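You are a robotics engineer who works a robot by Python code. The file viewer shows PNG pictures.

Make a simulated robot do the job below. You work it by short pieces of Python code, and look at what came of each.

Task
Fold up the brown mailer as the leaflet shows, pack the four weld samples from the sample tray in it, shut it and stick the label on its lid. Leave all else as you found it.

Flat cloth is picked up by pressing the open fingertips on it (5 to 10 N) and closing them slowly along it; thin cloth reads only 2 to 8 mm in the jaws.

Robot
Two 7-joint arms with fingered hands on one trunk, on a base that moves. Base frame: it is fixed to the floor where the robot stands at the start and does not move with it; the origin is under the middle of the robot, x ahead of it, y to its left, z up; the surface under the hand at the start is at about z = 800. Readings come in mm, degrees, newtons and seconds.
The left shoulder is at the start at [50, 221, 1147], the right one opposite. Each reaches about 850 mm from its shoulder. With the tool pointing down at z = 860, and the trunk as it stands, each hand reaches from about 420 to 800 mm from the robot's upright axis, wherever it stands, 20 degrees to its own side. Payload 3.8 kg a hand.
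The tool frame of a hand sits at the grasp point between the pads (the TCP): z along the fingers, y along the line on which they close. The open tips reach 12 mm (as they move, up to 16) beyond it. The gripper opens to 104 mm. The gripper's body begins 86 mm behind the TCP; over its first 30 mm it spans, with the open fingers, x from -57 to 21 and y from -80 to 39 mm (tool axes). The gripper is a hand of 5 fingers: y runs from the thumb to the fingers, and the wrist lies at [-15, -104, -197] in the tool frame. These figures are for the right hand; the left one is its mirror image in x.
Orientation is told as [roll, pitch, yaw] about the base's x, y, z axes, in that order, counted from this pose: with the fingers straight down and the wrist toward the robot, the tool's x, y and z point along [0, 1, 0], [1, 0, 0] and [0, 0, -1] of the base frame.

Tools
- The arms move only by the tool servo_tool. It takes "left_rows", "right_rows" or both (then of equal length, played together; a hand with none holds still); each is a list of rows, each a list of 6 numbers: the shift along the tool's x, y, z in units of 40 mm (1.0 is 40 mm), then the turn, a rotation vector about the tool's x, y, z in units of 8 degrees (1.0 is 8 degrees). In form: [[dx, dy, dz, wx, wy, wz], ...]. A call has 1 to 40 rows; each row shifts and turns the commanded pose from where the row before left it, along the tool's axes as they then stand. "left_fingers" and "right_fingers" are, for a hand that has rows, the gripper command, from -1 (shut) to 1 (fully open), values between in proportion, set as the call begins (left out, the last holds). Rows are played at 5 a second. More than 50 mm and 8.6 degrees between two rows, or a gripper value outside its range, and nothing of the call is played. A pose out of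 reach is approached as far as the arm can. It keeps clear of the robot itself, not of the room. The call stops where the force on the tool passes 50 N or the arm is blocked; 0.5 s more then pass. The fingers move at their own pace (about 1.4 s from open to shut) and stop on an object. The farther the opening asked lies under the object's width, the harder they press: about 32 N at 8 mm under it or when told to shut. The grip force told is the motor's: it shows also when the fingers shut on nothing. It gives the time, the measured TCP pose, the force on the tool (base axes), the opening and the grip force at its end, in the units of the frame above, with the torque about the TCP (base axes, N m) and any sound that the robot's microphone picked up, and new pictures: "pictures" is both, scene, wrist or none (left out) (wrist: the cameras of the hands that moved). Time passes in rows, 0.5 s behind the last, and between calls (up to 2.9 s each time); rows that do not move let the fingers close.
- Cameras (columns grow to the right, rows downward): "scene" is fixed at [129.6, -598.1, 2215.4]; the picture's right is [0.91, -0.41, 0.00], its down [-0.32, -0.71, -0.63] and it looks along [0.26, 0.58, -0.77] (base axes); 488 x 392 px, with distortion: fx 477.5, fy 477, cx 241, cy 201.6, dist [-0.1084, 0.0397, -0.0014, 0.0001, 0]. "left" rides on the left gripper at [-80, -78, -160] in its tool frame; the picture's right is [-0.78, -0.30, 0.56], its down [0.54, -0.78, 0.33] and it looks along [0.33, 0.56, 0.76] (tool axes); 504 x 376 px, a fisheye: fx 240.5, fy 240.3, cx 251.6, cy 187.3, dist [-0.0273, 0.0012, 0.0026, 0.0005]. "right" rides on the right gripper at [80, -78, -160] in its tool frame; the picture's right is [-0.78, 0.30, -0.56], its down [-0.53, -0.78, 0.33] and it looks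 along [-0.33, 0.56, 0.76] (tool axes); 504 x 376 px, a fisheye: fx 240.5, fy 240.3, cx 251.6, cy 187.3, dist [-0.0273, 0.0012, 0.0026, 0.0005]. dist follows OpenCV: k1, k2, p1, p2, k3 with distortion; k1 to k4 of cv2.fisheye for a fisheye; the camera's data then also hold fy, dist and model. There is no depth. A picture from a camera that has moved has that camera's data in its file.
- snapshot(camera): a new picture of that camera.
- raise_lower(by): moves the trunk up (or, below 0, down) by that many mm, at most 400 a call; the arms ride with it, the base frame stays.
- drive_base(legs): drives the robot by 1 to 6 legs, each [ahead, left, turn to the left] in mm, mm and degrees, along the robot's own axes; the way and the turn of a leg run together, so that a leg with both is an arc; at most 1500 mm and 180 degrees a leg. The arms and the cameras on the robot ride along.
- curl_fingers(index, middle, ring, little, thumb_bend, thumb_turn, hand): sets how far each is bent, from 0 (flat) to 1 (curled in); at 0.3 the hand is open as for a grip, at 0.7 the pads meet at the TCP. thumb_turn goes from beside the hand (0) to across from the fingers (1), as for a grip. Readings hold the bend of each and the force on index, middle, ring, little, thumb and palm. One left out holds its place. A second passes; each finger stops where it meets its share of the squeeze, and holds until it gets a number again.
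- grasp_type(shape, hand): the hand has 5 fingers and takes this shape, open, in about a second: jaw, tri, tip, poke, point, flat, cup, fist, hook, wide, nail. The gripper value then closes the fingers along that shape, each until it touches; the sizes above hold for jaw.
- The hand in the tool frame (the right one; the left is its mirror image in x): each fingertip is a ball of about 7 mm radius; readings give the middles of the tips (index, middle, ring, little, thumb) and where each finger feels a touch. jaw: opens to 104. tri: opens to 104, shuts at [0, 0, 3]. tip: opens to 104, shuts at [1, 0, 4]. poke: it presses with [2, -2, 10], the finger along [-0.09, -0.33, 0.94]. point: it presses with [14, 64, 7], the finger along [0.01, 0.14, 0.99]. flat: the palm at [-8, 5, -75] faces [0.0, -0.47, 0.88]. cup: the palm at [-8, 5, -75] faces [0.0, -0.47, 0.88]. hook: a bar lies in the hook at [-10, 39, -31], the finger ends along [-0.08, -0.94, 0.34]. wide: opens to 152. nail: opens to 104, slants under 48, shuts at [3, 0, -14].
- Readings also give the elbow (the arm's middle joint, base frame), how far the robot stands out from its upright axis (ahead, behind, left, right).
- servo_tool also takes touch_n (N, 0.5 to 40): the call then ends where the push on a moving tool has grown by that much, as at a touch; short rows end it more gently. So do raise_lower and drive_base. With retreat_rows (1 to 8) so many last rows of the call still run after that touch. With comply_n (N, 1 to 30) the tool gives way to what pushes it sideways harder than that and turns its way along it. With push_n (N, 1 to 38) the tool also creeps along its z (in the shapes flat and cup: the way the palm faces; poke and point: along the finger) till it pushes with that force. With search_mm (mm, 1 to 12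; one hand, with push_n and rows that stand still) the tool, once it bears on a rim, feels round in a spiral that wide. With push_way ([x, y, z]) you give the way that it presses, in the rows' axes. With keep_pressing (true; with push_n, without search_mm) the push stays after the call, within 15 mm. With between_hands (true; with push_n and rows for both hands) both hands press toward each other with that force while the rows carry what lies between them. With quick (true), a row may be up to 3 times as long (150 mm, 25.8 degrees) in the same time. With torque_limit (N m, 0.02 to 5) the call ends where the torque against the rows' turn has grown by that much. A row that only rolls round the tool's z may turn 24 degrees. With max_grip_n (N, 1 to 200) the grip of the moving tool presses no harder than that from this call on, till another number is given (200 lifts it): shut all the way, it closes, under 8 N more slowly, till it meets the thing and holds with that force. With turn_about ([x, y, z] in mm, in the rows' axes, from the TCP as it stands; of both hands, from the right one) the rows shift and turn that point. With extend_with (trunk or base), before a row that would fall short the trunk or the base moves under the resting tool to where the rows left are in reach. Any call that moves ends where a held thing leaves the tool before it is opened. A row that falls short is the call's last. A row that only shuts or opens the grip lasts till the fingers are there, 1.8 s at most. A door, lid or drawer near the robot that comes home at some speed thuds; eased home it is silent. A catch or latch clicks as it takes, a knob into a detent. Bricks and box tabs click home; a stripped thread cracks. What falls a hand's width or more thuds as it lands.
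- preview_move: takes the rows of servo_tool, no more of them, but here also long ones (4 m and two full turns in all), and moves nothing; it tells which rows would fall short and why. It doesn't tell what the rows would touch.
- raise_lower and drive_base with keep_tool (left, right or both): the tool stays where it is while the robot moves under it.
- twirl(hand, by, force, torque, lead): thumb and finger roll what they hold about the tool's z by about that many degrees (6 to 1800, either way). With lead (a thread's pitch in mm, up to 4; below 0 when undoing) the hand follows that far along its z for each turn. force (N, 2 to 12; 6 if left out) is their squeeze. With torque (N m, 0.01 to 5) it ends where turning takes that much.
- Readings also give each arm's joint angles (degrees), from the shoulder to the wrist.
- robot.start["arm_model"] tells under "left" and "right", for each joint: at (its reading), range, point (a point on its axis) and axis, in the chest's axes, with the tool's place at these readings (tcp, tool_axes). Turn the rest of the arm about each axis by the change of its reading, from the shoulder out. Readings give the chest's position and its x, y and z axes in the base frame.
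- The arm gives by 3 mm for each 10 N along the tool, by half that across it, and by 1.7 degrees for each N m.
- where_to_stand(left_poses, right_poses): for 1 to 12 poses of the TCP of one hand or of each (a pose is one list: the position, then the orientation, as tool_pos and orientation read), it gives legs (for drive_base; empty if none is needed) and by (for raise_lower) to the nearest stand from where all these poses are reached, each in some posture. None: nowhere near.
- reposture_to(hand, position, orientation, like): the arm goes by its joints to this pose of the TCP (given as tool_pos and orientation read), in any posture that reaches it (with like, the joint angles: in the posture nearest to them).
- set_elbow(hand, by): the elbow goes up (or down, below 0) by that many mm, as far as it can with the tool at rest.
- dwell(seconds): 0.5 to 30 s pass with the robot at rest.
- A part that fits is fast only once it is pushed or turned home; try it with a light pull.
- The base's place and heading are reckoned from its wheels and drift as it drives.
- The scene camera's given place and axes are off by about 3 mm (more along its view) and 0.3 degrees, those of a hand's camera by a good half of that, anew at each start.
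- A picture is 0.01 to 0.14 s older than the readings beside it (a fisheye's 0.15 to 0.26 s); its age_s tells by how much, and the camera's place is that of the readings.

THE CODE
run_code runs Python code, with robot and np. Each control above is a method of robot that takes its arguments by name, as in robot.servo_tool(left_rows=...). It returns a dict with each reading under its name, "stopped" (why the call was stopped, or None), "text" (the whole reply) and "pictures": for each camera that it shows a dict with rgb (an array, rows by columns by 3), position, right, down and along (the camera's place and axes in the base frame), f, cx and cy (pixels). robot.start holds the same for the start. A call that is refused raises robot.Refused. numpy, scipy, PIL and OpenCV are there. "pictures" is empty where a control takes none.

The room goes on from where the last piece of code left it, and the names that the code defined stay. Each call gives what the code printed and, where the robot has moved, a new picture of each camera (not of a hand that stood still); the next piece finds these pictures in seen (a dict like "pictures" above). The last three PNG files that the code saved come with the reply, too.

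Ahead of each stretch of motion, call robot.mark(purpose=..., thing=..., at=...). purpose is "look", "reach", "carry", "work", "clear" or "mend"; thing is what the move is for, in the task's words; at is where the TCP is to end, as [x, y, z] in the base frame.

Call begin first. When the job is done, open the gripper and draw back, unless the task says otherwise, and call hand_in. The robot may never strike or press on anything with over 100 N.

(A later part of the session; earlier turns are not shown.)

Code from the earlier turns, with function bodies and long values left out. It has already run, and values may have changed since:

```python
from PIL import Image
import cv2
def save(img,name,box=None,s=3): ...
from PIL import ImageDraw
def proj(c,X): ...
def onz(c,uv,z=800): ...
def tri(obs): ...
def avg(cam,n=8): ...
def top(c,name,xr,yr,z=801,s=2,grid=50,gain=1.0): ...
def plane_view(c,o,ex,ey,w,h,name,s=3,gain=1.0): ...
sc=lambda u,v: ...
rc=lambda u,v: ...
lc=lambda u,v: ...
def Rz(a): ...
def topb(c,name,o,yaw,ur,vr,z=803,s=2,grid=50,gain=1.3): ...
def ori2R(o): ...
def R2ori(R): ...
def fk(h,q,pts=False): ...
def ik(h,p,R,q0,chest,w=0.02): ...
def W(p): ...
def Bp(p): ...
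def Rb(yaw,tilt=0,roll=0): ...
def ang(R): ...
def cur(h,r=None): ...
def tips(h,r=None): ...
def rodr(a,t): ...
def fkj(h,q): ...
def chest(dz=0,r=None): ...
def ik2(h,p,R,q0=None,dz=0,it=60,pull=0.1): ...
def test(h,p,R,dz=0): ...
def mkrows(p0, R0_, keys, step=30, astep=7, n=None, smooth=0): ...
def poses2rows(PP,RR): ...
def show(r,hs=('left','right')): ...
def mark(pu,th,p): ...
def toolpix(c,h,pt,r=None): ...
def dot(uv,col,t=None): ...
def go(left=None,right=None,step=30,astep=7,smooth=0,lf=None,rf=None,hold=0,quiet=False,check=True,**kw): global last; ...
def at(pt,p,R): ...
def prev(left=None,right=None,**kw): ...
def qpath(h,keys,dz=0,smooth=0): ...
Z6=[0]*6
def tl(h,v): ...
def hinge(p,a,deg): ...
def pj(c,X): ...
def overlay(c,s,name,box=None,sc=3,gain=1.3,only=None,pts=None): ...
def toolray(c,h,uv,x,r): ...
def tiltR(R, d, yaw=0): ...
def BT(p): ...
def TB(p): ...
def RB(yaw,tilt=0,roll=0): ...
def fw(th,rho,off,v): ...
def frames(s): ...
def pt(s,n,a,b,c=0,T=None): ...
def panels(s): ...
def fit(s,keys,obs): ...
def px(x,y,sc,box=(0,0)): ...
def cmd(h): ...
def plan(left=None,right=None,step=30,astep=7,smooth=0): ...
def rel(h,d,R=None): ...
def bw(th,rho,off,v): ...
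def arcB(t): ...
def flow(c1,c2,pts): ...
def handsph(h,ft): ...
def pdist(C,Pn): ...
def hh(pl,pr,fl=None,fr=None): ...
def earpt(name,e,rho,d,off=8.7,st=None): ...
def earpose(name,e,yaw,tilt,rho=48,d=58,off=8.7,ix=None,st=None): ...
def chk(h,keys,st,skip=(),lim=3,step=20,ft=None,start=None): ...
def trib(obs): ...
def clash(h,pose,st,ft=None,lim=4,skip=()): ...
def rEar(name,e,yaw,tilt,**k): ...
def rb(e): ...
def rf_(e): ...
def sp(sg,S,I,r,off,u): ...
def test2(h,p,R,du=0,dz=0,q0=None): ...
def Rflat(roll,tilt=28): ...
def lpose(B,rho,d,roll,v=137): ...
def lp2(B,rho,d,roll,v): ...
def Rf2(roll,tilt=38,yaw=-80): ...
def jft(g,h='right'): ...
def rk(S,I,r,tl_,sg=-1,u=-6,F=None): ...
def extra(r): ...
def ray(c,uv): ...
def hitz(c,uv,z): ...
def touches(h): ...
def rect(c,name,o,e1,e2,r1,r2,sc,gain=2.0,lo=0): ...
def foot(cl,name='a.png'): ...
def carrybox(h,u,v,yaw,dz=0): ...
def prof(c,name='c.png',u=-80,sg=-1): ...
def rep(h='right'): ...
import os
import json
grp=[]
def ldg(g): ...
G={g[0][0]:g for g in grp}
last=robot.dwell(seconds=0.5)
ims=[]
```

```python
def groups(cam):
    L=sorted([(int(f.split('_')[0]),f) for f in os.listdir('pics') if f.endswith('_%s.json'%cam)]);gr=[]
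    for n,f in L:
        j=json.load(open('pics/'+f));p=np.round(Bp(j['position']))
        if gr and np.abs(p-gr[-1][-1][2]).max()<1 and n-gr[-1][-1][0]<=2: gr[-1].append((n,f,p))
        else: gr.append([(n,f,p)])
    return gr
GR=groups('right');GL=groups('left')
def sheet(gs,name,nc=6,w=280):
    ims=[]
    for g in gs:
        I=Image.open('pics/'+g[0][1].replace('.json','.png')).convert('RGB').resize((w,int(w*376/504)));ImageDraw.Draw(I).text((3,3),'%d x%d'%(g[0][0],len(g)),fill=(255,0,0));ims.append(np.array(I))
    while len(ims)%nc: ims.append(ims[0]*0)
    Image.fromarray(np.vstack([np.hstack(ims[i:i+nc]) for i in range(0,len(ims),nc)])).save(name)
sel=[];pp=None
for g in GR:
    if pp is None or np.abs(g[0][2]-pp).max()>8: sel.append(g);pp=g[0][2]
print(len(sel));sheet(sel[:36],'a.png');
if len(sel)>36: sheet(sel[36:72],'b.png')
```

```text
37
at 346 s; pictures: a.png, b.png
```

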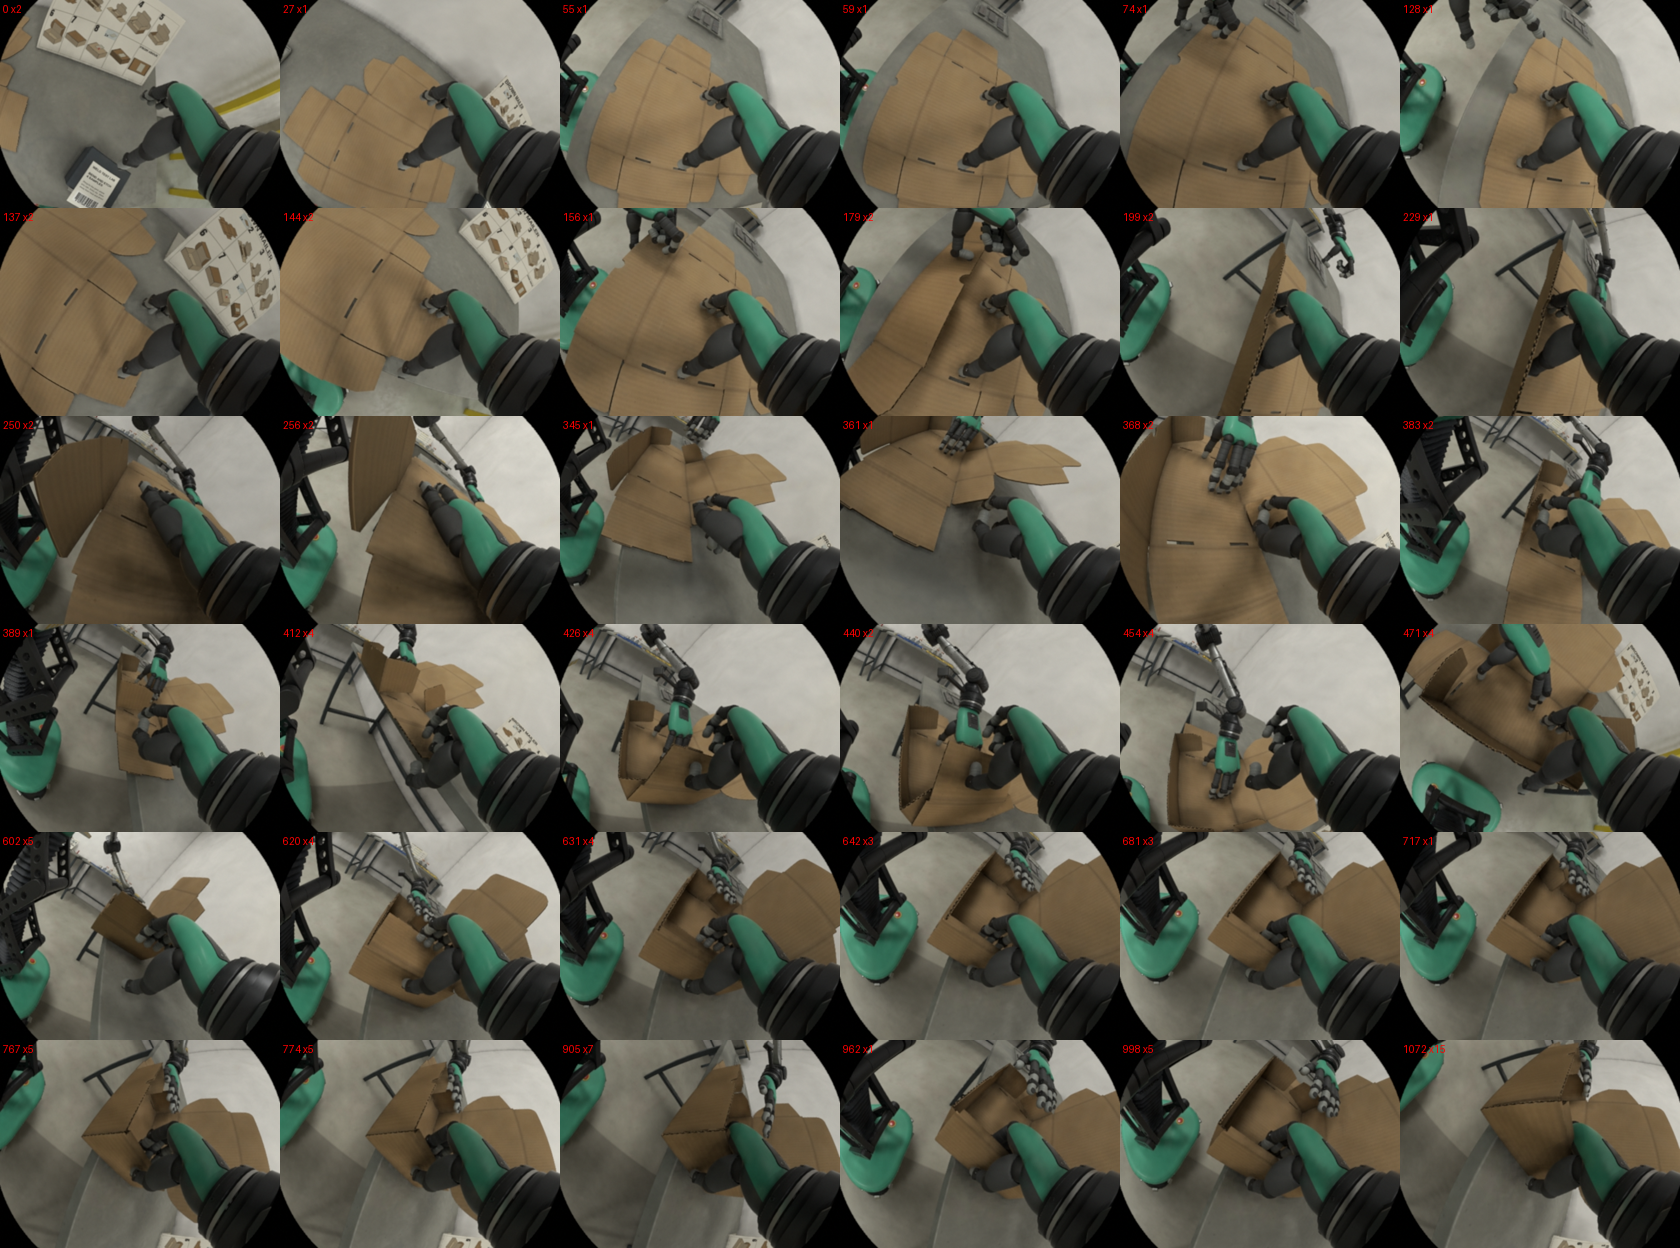

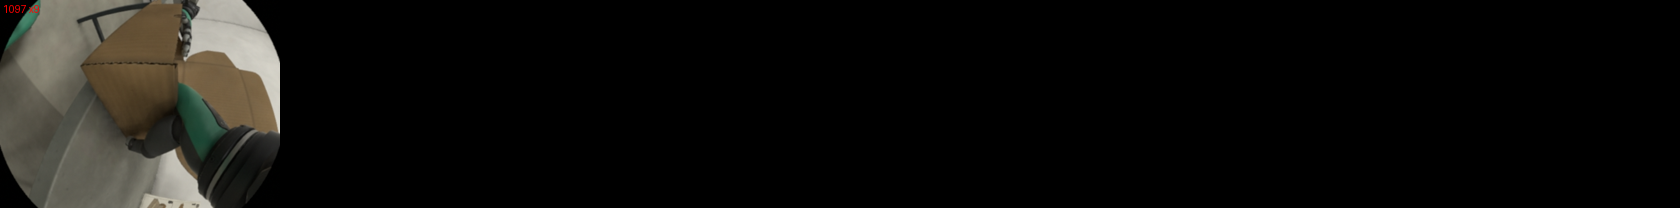

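```python
def near(gs,n,tol=0): 
    g0=[g for g in gs if g[0][0]<=n<=g[-1][0]][0]
    return [x for g in gs for x in g if np.abs(x[2]-g0[0][2]).max()<=tol and abs(x[0]-n)<25]
overlay(ldg(near(GR,368)),None,'a.png',box=(60,200,260,260),sc=7,gain=1.7)
overlay(ldg(near(GR,361)),None,'b.png',box=(0,150,200,260),sc=7,gain=1.7)
overlay(ldg(near(GR,681)),None,'c.png',box=(140,90,280,230),sc=8,gain=2.0)
```

```text
at 346 s; pictures: a.png, b.png, c.png
```

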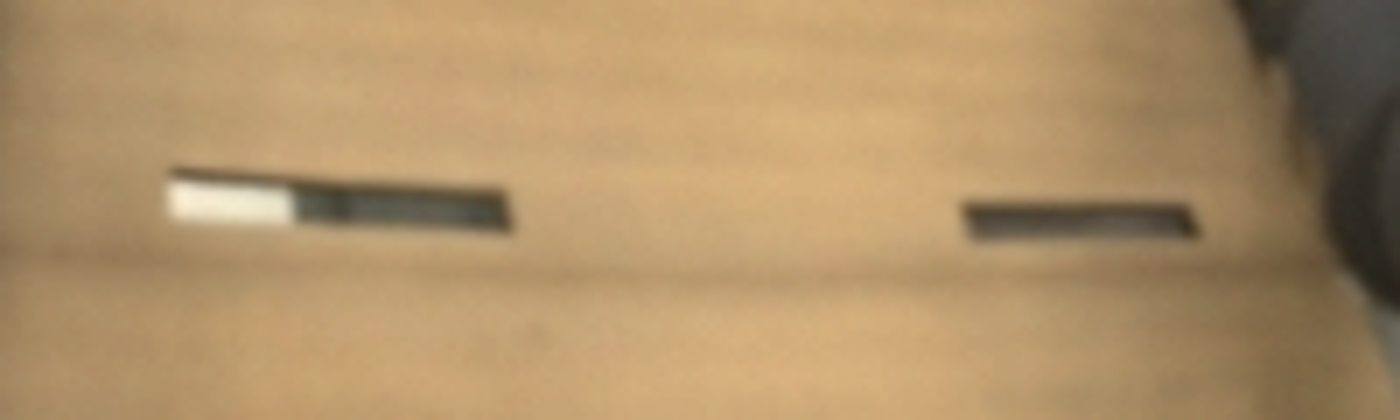

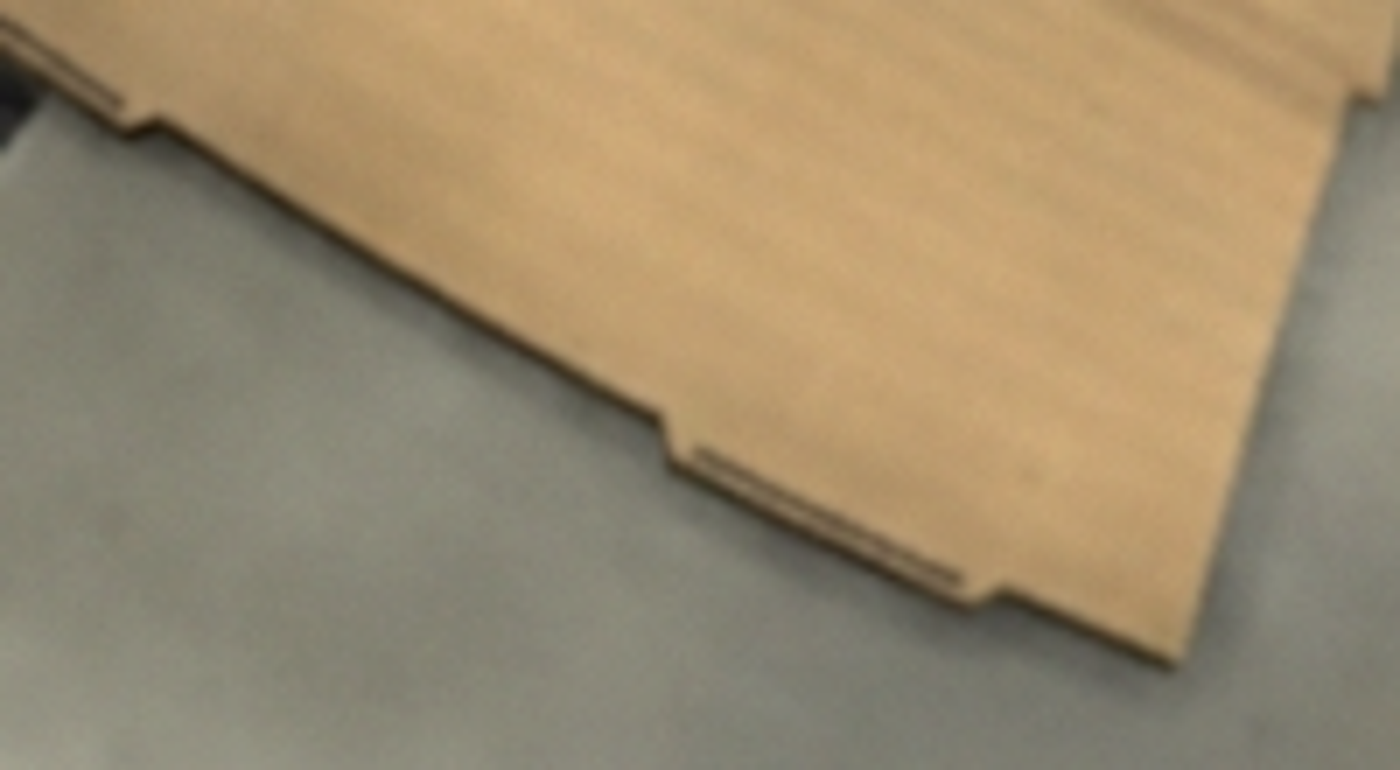

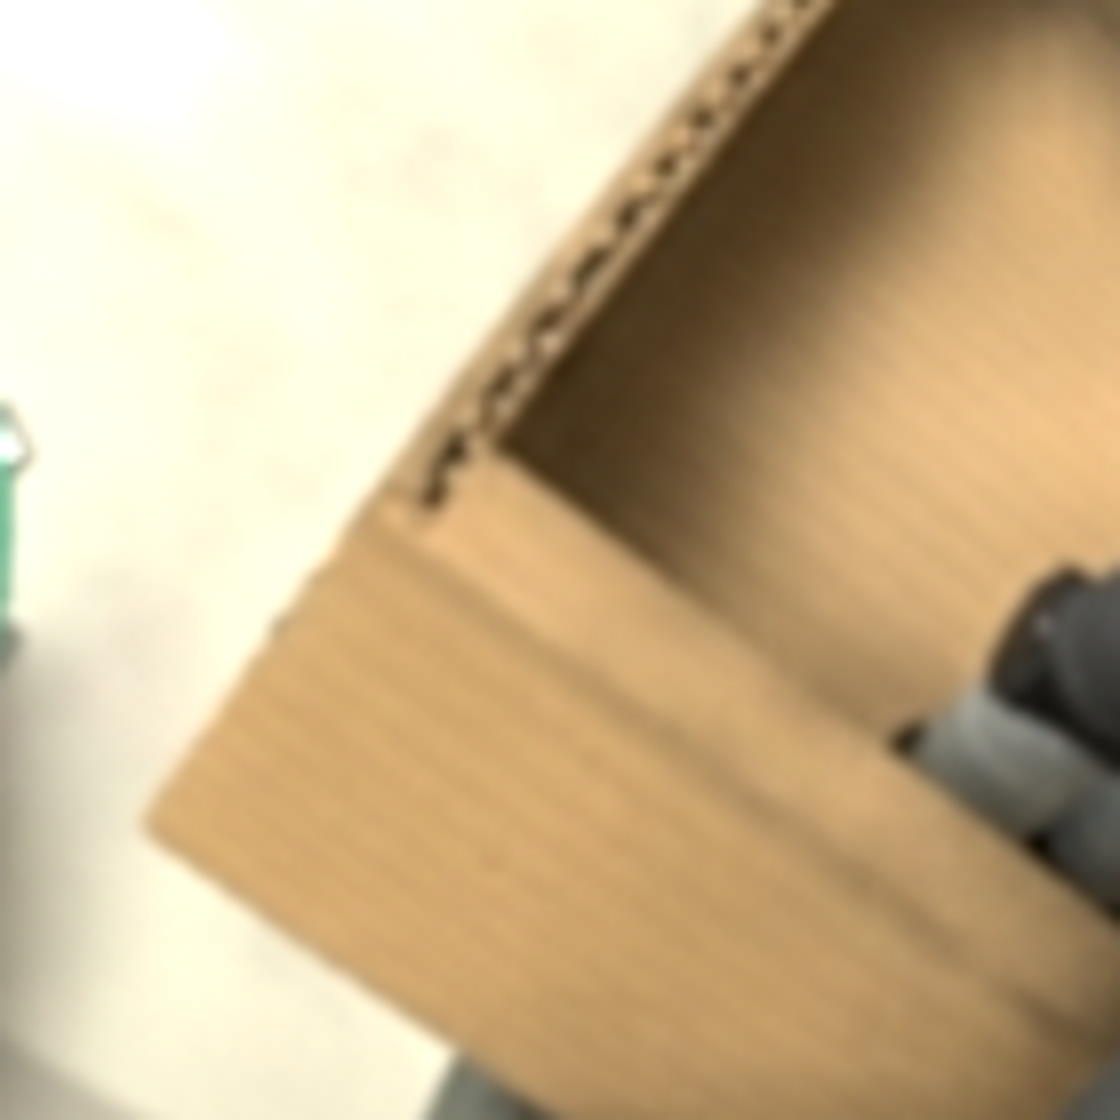

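```python
last=robot.curl_fingers(index=0.76,middle=0.76,ring=0.66,little=0.62,hand='right');rep();print(last['right_finger_gap'],last['right_fingertips'])
last=robot.dwell(seconds=1);rep();print(last['right_finger_gap'],last['right_fingertips'])
cr=avg('right',12);prof(cr,'b.png')
```

```text
[] [0.72, 0.73, 0.66, 0.62, 0.63, 1.0] [8.6, 8.2, 0.1, 0.0, 14.1, 1.9] [[38.9, -116.7, 27.0], [49.6, -117.8, 38.2], None, None, [41.3, -127.1, 26.5]] F [ 0.8 -0.8 -0.7] TCP [  41.  -116.8   28.4] L [-0.9, -0.2, 8.5]
4.0 [[2.1, 2.4, 0.0], [-11.8, 3.6, -3.9], [-27.6, 13.2, -0.1], [-42.7, 20.2, -12.1], [0.6, -16.2, 1.5]]
[] [0.72, 0.73, 0.66, 0.62, 0.63, 1.0] [8.5, 8.1, 0.0, 0.1, 14.2, 2.9] [[39.3, -119.0, 27.3], [49.9, -118.3, 37.6], None, None, [41.6, -127.7, 25.8]] F [-0.5  3.  -1.5] TCP [  40.8 -116.9   28.3] L [-1.0, -0.4, 9.0]
4.0 [[2.1, 2.4, 0.0], [-11.8, 3.6, -3.9], [-27.6, 13.2, -0.1], [-42.7, 20.2, -12.1], [0.6, -16.2, 1.5]]
at 349 s; pictures: scene, right, b.png
```

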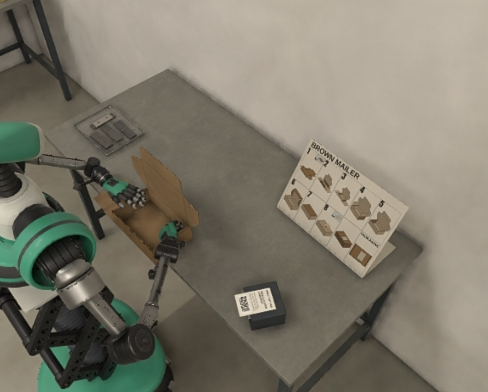

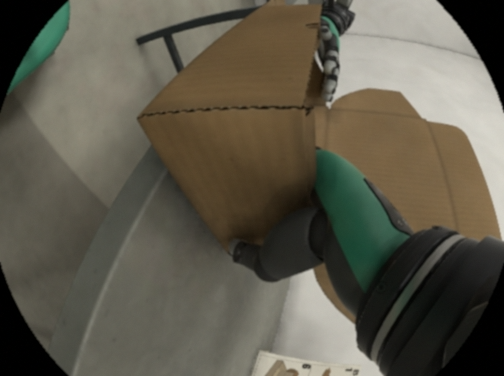

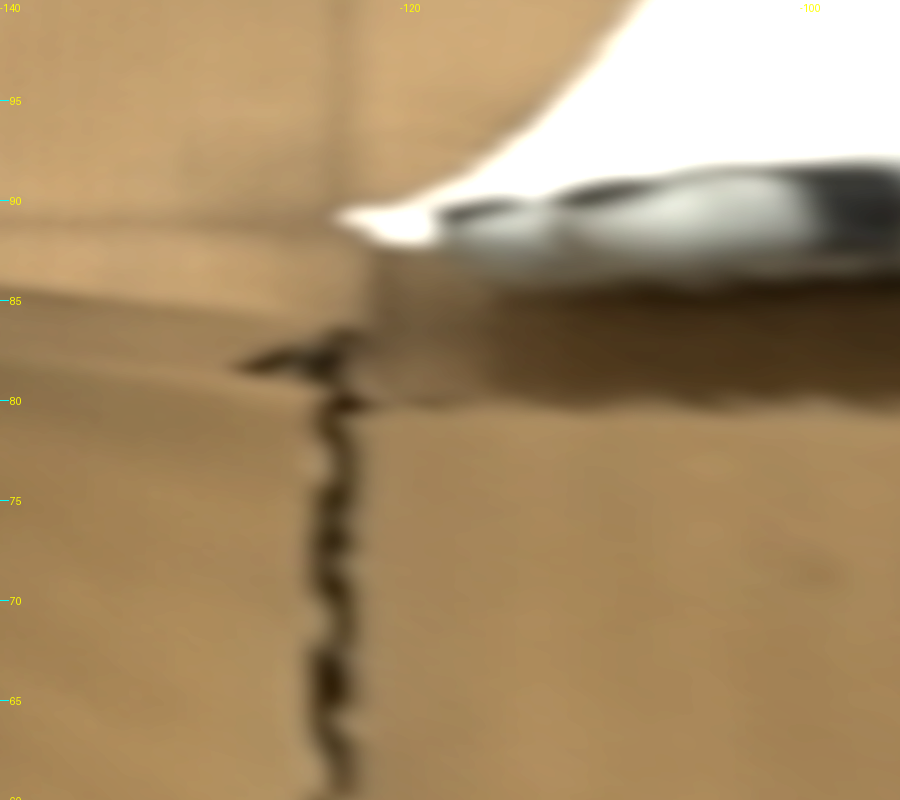

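```python
last=robot.servo_tool(right_rows=[Z6]*2,max_grip_n=12);rep();print(last['right_finger_gap'],last['right_fingertips'])
if last['right_finger forces'][0]+last['right_finger forces'][1]>9:
    last=robot.curl_fingers(index=0.73,middle=0.73,hand='right');rep();print(last['right_finger_gap'],last['right_fingertips'])
```

```text
[] [0.72, 0.72, 0.66, 0.62, 0.63, 1.0] [7.1, 4.5, 0.0, 0.0, 10.0, 3.1] [[39.7, -118.5, 27.7], [46.7, -117.8, 39.6], None, None, [41.6, -128.0, 27.2]] F [-0.7  2.5 -1.1] TCP [  41.  -117.9   29.8] L [-0.4, -0.8, 9.6]
4.2 [[2.7, 4.2, -0.1], [-10.5, 5.1, -3.0], [-27.6, 13.2, -0.1], [-42.7, 20.2, -12.1], [1.3, -15.1, 1.8]]
[] [0.71, 0.71, 0.66, 0.62, 0.63, 1.0] [3.7, 4.3, 0.0, 0.1, 9.0, 1.4] [[41.5, -116.8, 26.3], [51.3, -117.4, 37.8], None, None, [44.3, -127.2, 28.6]] F [-0.3  0.8 -0.6] TCP [  42.2 -117.2   30.5] L [-0.1, 0.9, 8.1]
4.8 [[4.8, 4.5, 2.3], [-13.2, 5.2, 1.2], [-27.6, 13.2, -0.1], [-42.7, 20.2, -12.1], [1.3, -15.1, 1.8]]
at 352 s; pictures: scene
```

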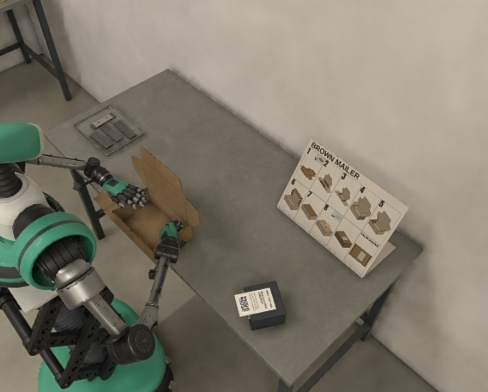

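```python
P=[]
def pp():
    global cr
    cr=avg('right',8);prof(cr,'t.png');P.append(np.array(Image.open('t.png'))[200:600,100:500])
pp()
for i in range(4):
    go(right=[rel('right',(0,0,-4))],step=2,hold=1,quiet=True);rep();print(last['right_finger_gap']);pp()
    if extra(last): break
Image.fromarray(np.hstack(P)).save('a.png')
```

```text
[] [0.71, 0.71, 0.66, 0.62, 0.63, 1.0] [3.7, 4.2, 0.0, 0.1, 9.5, 2.5] [[39.3, -117.9, 24.8], [51.0, -117.4, 35.3], None, None, [42.3, -127.9, 25.7]] F [ 1.1 -0.4  4.5] TCP [  41.3 -118.    28.5] L [-1.1, 0.3, 10.6]
4.8
[] [0.71, 0.71, 0.66, 0.62, 0.63, 1.0] [3.7, 3.9, 0.0, 0.1, 10.1, 5.5] [[39.5, -117.0, 21.0], [51.4, -116.3, 33.1], None, None, [41.8, -126.3, 24.1]] F [ 0.  -1.2  9.7] TCP [  41.1 -116.4   26. ] L [-1.0, 0.4, 10.4]
4.9
[] [0.71, 0.71, 0.66, 0.62, 0.63, 1.0] [3.7, 3.5, 0.1, 0.1, 10.7, 10.4] [[38.8, -118.9, 20.0], [50.7, -119.1, 32.2], None, None, [42.8, -128.4, 23.5]] F [-0.1 -0.9 16.6] TCP [  40.6 -118.5   24.8] L [2.6, 0.6, 13.7]
5.2
[] [0.71, 0.71, 0.66, 0.62, 0.62, 1.0] [3.5, 3.4, 0.0, 0.0, 11.4, 15.1] [[41.4, -117.8, 20.0], [51.7, -117.2, 31.5], None, None, [45.4, -127.3, 23.0]] F [-3.4 -1.9 23.5] TCP [  42.6 -116.7   23.9] L [0.5, 0.2, 6.7]
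5.3
at 356 s; pictures: scene, right, t.png, a.png
```

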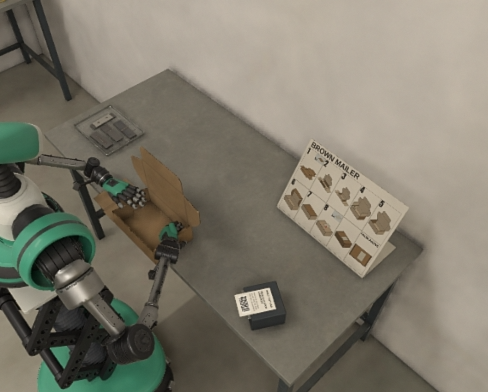

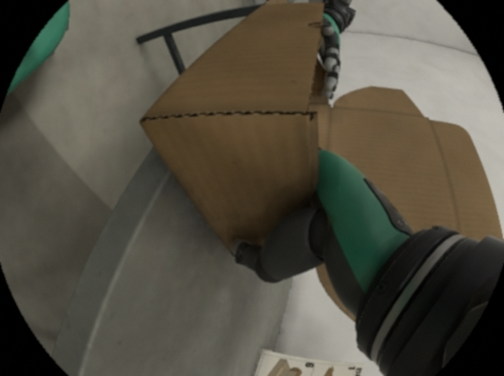

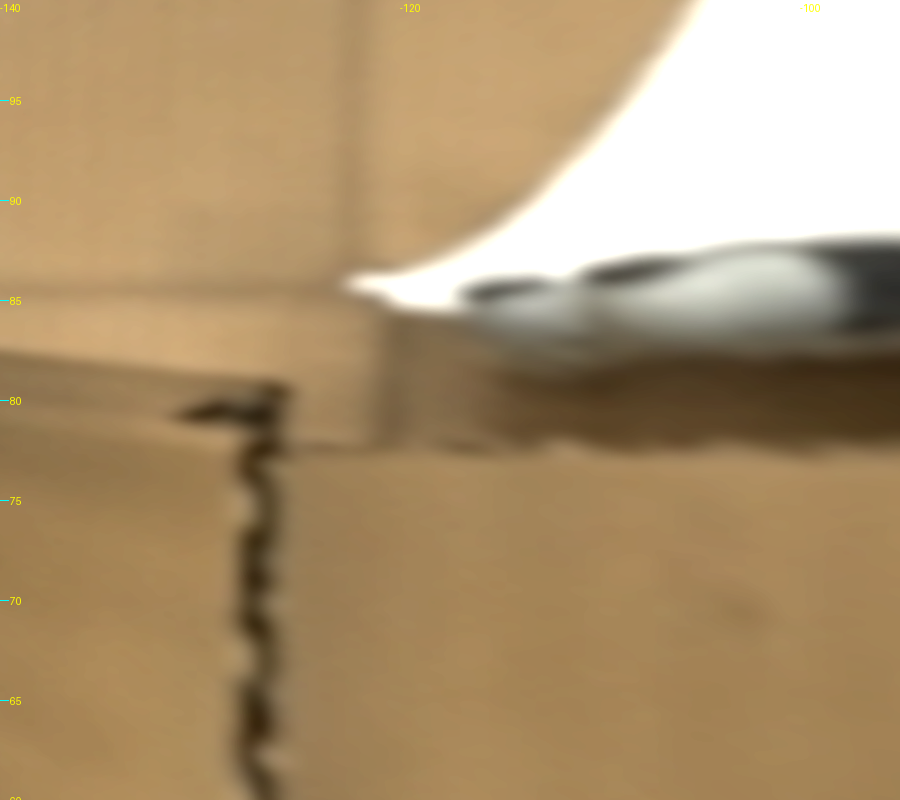

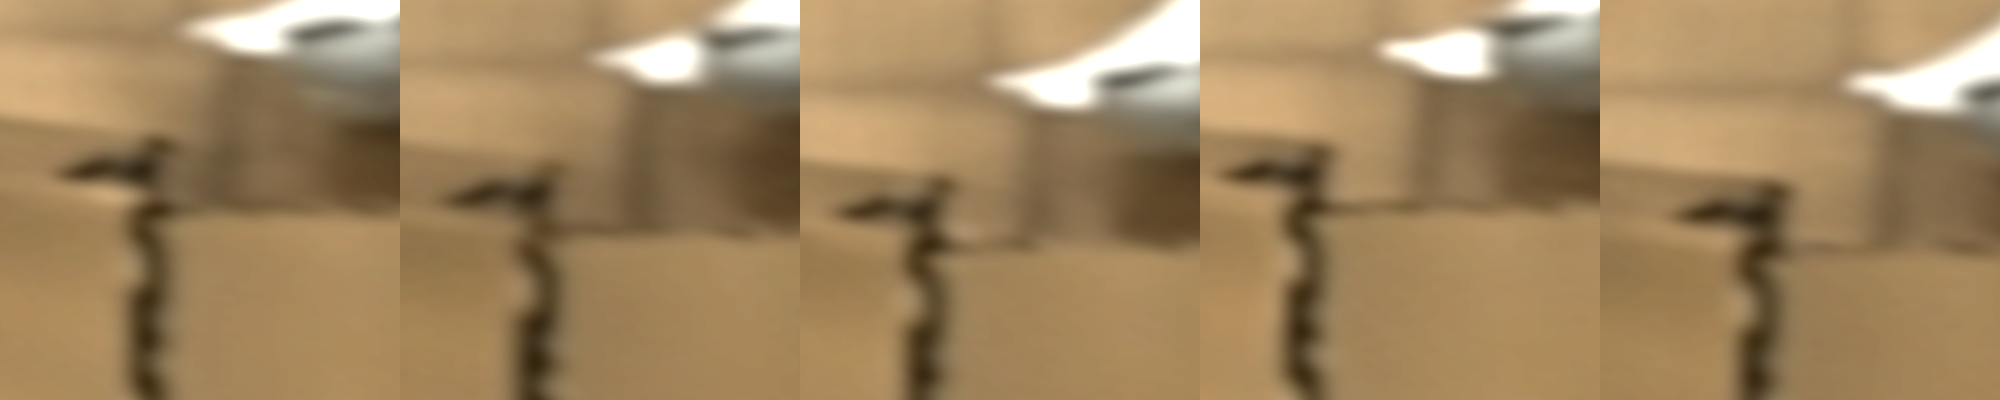

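```python
last=robot.curl_fingers(index=0.60,middle=0.60,ring=0.58,little=0.55,hand='right');rep();print(last['right_finger_gap'])
P=[]
for i in range(5):
    go(right=[rel('right',(0,0,4 if i<3 else 3))],step=2,hold=1,quiet=True);rep();print(last['right_finger_gap']);pp()
    if last['right_finger forces'][0]+last['right_finger forces'][1]>0.5: break
Image.fromarray(np.hstack(P)).save('a.png')
```

```text
[] [0.62, 0.62, 0.57, 0.55, 0.62, 1.0] [0.0, 0.1, 0.0, 0.0, 10.3, 23.4] [None, None, None, None, [43.1, -125.3, 23.4]] F [-2.7 -1.6 23.2] TCP [  40.6 -117.9   23.3] L [0.6, -0.5, 14.3]
16.6
[] [0.61, 0.62, 0.57, 0.55, 0.62, 1.0] [0.0, 0.0, 0.0, 0.1, 10.0, 18.1] [None, None, None, None, [43.0, -128.1, 25.8]] F [-1.6 -2.6 14.7] TCP [  41.7 -119.7   25.6] L [-0.1, 0.8, 11.5]
18.6
[] [0.61, 0.62, 0.57, 0.55, 0.62, 1.0] [0.1, 0.0, 0.0, 0.0, 8.3, 12.7] [None, None, None, None, [42.8, -125.7, 26.6]] F [-1.5 -1.3  7.4] TCP [  41.8 -119.8   26.4] L [-0.2, -0.1, 11.4]
17.6
[] [0.61, 0.62, 0.57, 0.55, 0.63, 1.0] [0.0, 0.0, 0.0, 0.0, 8.2, 8.0] [None, None, None, None, [44.5, -126.1, 25.6]] F [ 0.3 -1.7  1.9] TCP [  44.  -119.2   26.6] L [-1.3, -0.4, 9.1]
17.3
[] [0.61, 0.62, 0.57, 0.55, 0.63, 1.0] [0.0, 0.0, 0.1, 0.1, 8.3, 5.5] [None, None, None, None, [43.7, -125.5, 28.2]] F [ 3.1 -3.5 -1.3] TCP [  42.5 -119.8   28.5] L [-2.2, -0.3, 10.5]
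16.7
[] [0.6, 0.62, 0.57, 0.55, 0.63, 1.0] [0.8, 0.1, 0.0, 0.0, 8.9, 4.4] [[42.8, -107.2, 24.3], None, None, None, [43.3, -127.3, 28.0]] F [ 1.9 -4.7 -2. ] TCP [  42.8 -120.7   29.7] L [-1.8, 0.6, 10.5]
16.9
at 363 s; pictures: scene, right, t.png, a.png
```

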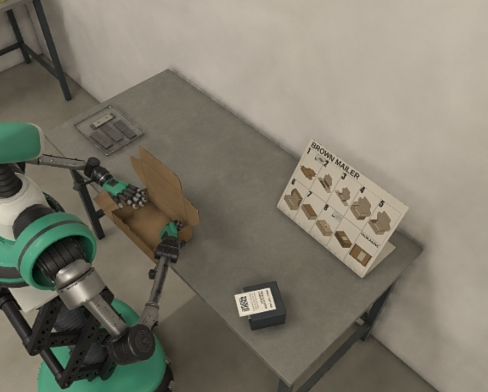

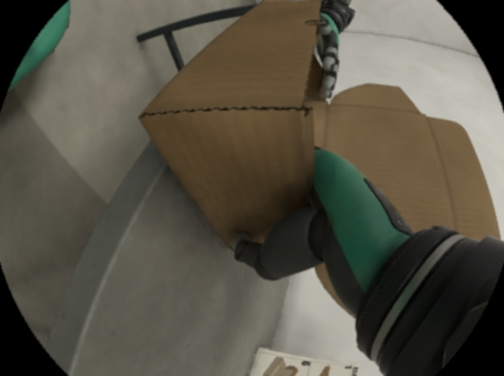

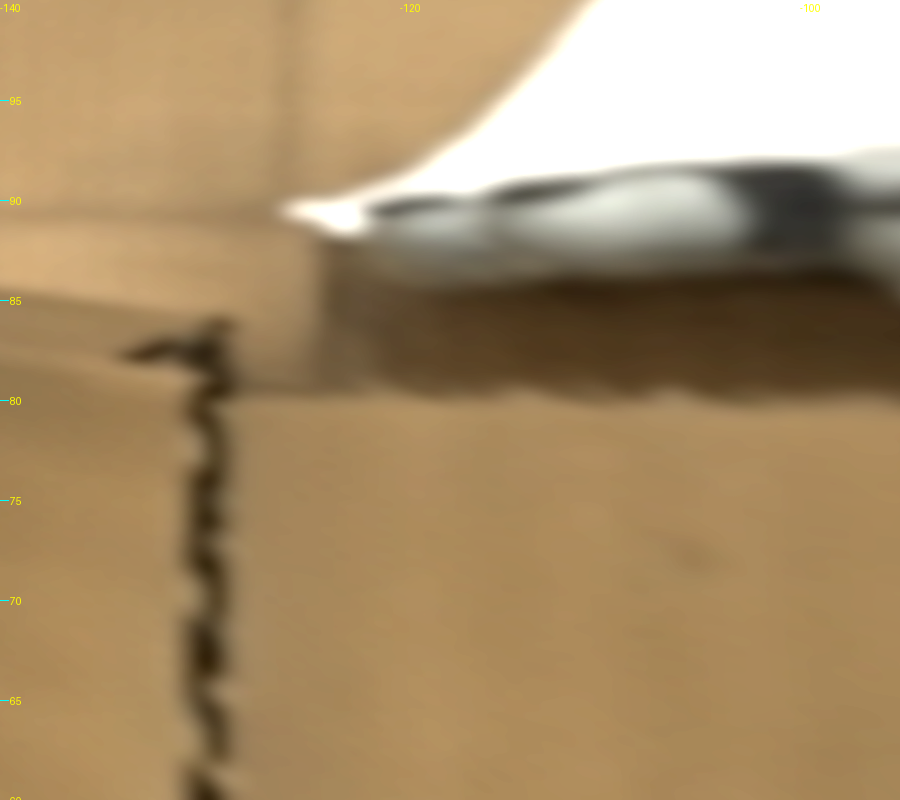

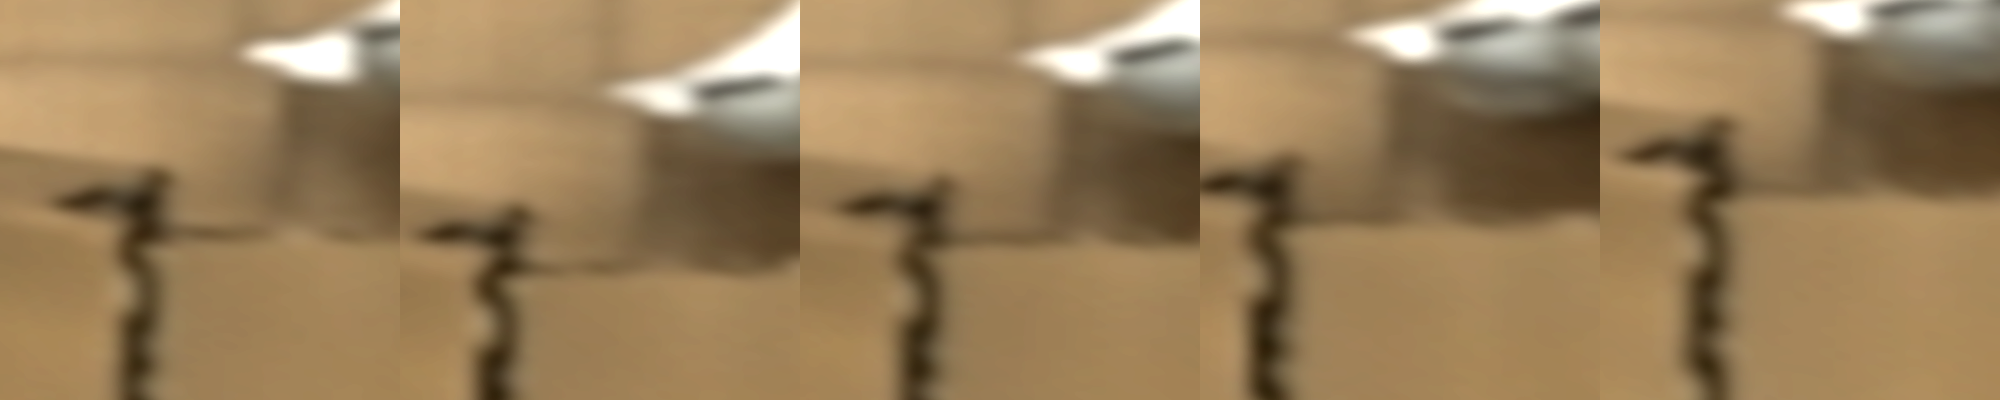

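```python
ims=[]
for k in (853,885,917):
    c=ldg(G[k]);a=cv2.resize(c['rgb'][150:200,225:325].astype(np.float32),None,fx=14,fy=14,interpolation=cv2.INTER_LANCZOS4)
    a=np.clip((a/110)**0.8*255,0,255).astype(np.uint8);ims.append(a)
Image.fromarray(np.vstack(ims[:2])).save('a.png');Image.fromarray(ims[2]).save('b.png')
```

```text
at 363 s; pictures: a.png, b.png
```

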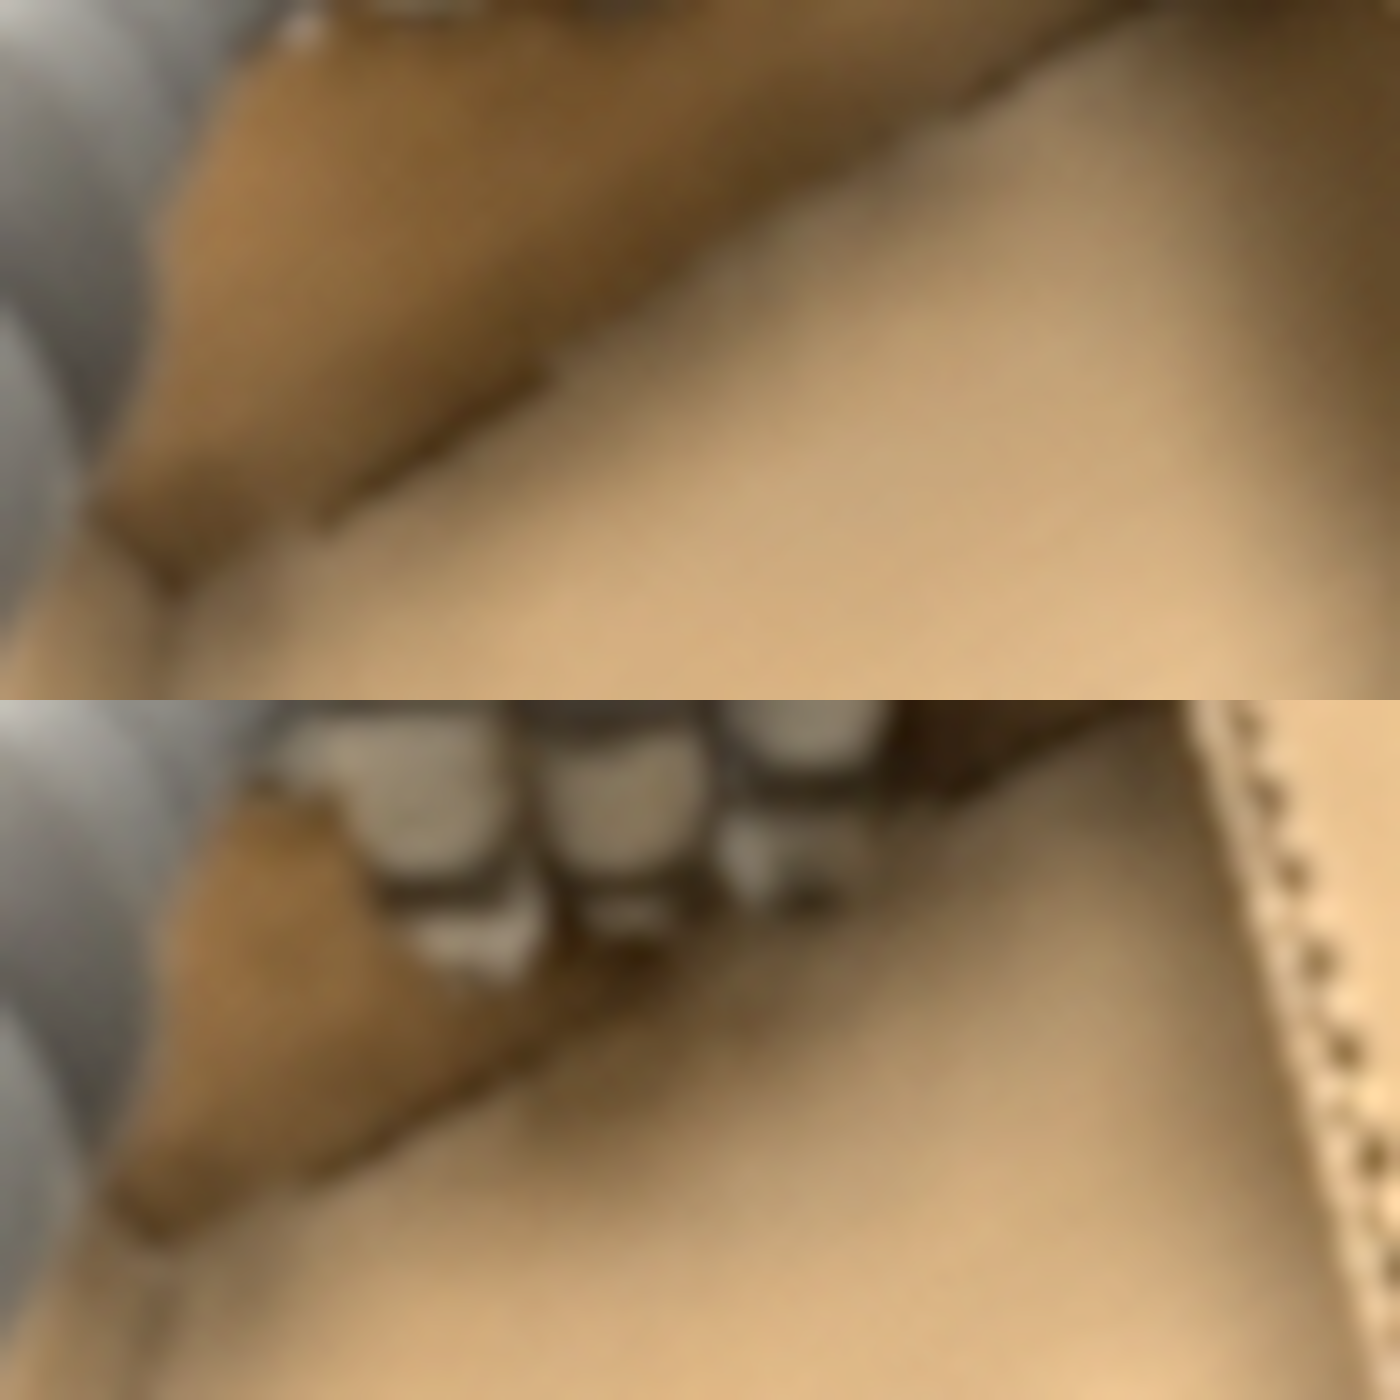

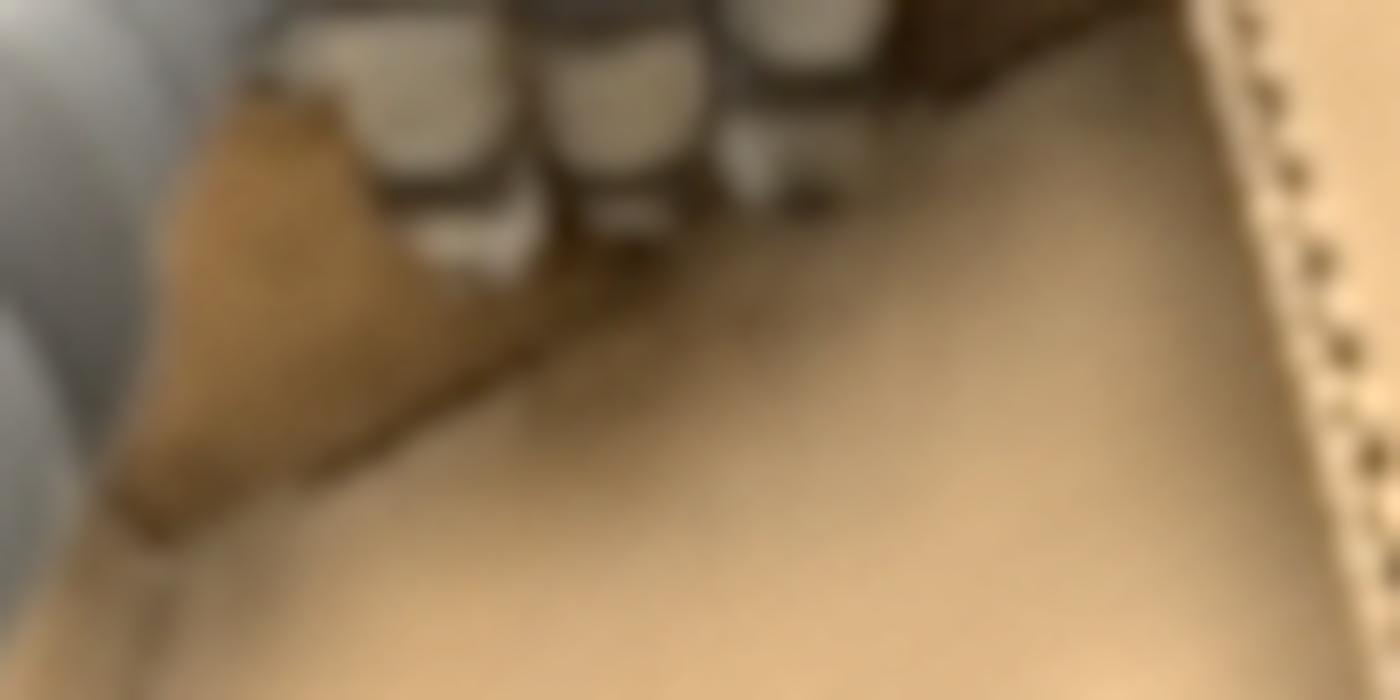

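```python
sel=[];pp_=None
for g in GL:
    if g[0][0]<760 and (pp_ is None or np.abs(g[0][2]-pp_).max()>8 or g[0][0]>560): sel.append(g);pp_=g[0][2]
print(len(sel));sheet(sel[:36],'a.png');sheet(sel[36:72],'b.png')
overlay(ldg(near(GR,602)),None,'c.png',box=(140,70,340,220),sc=6,gain=2.0)
```

```text
54
at 363 s; pictures: a.png, b.png, c.png
```

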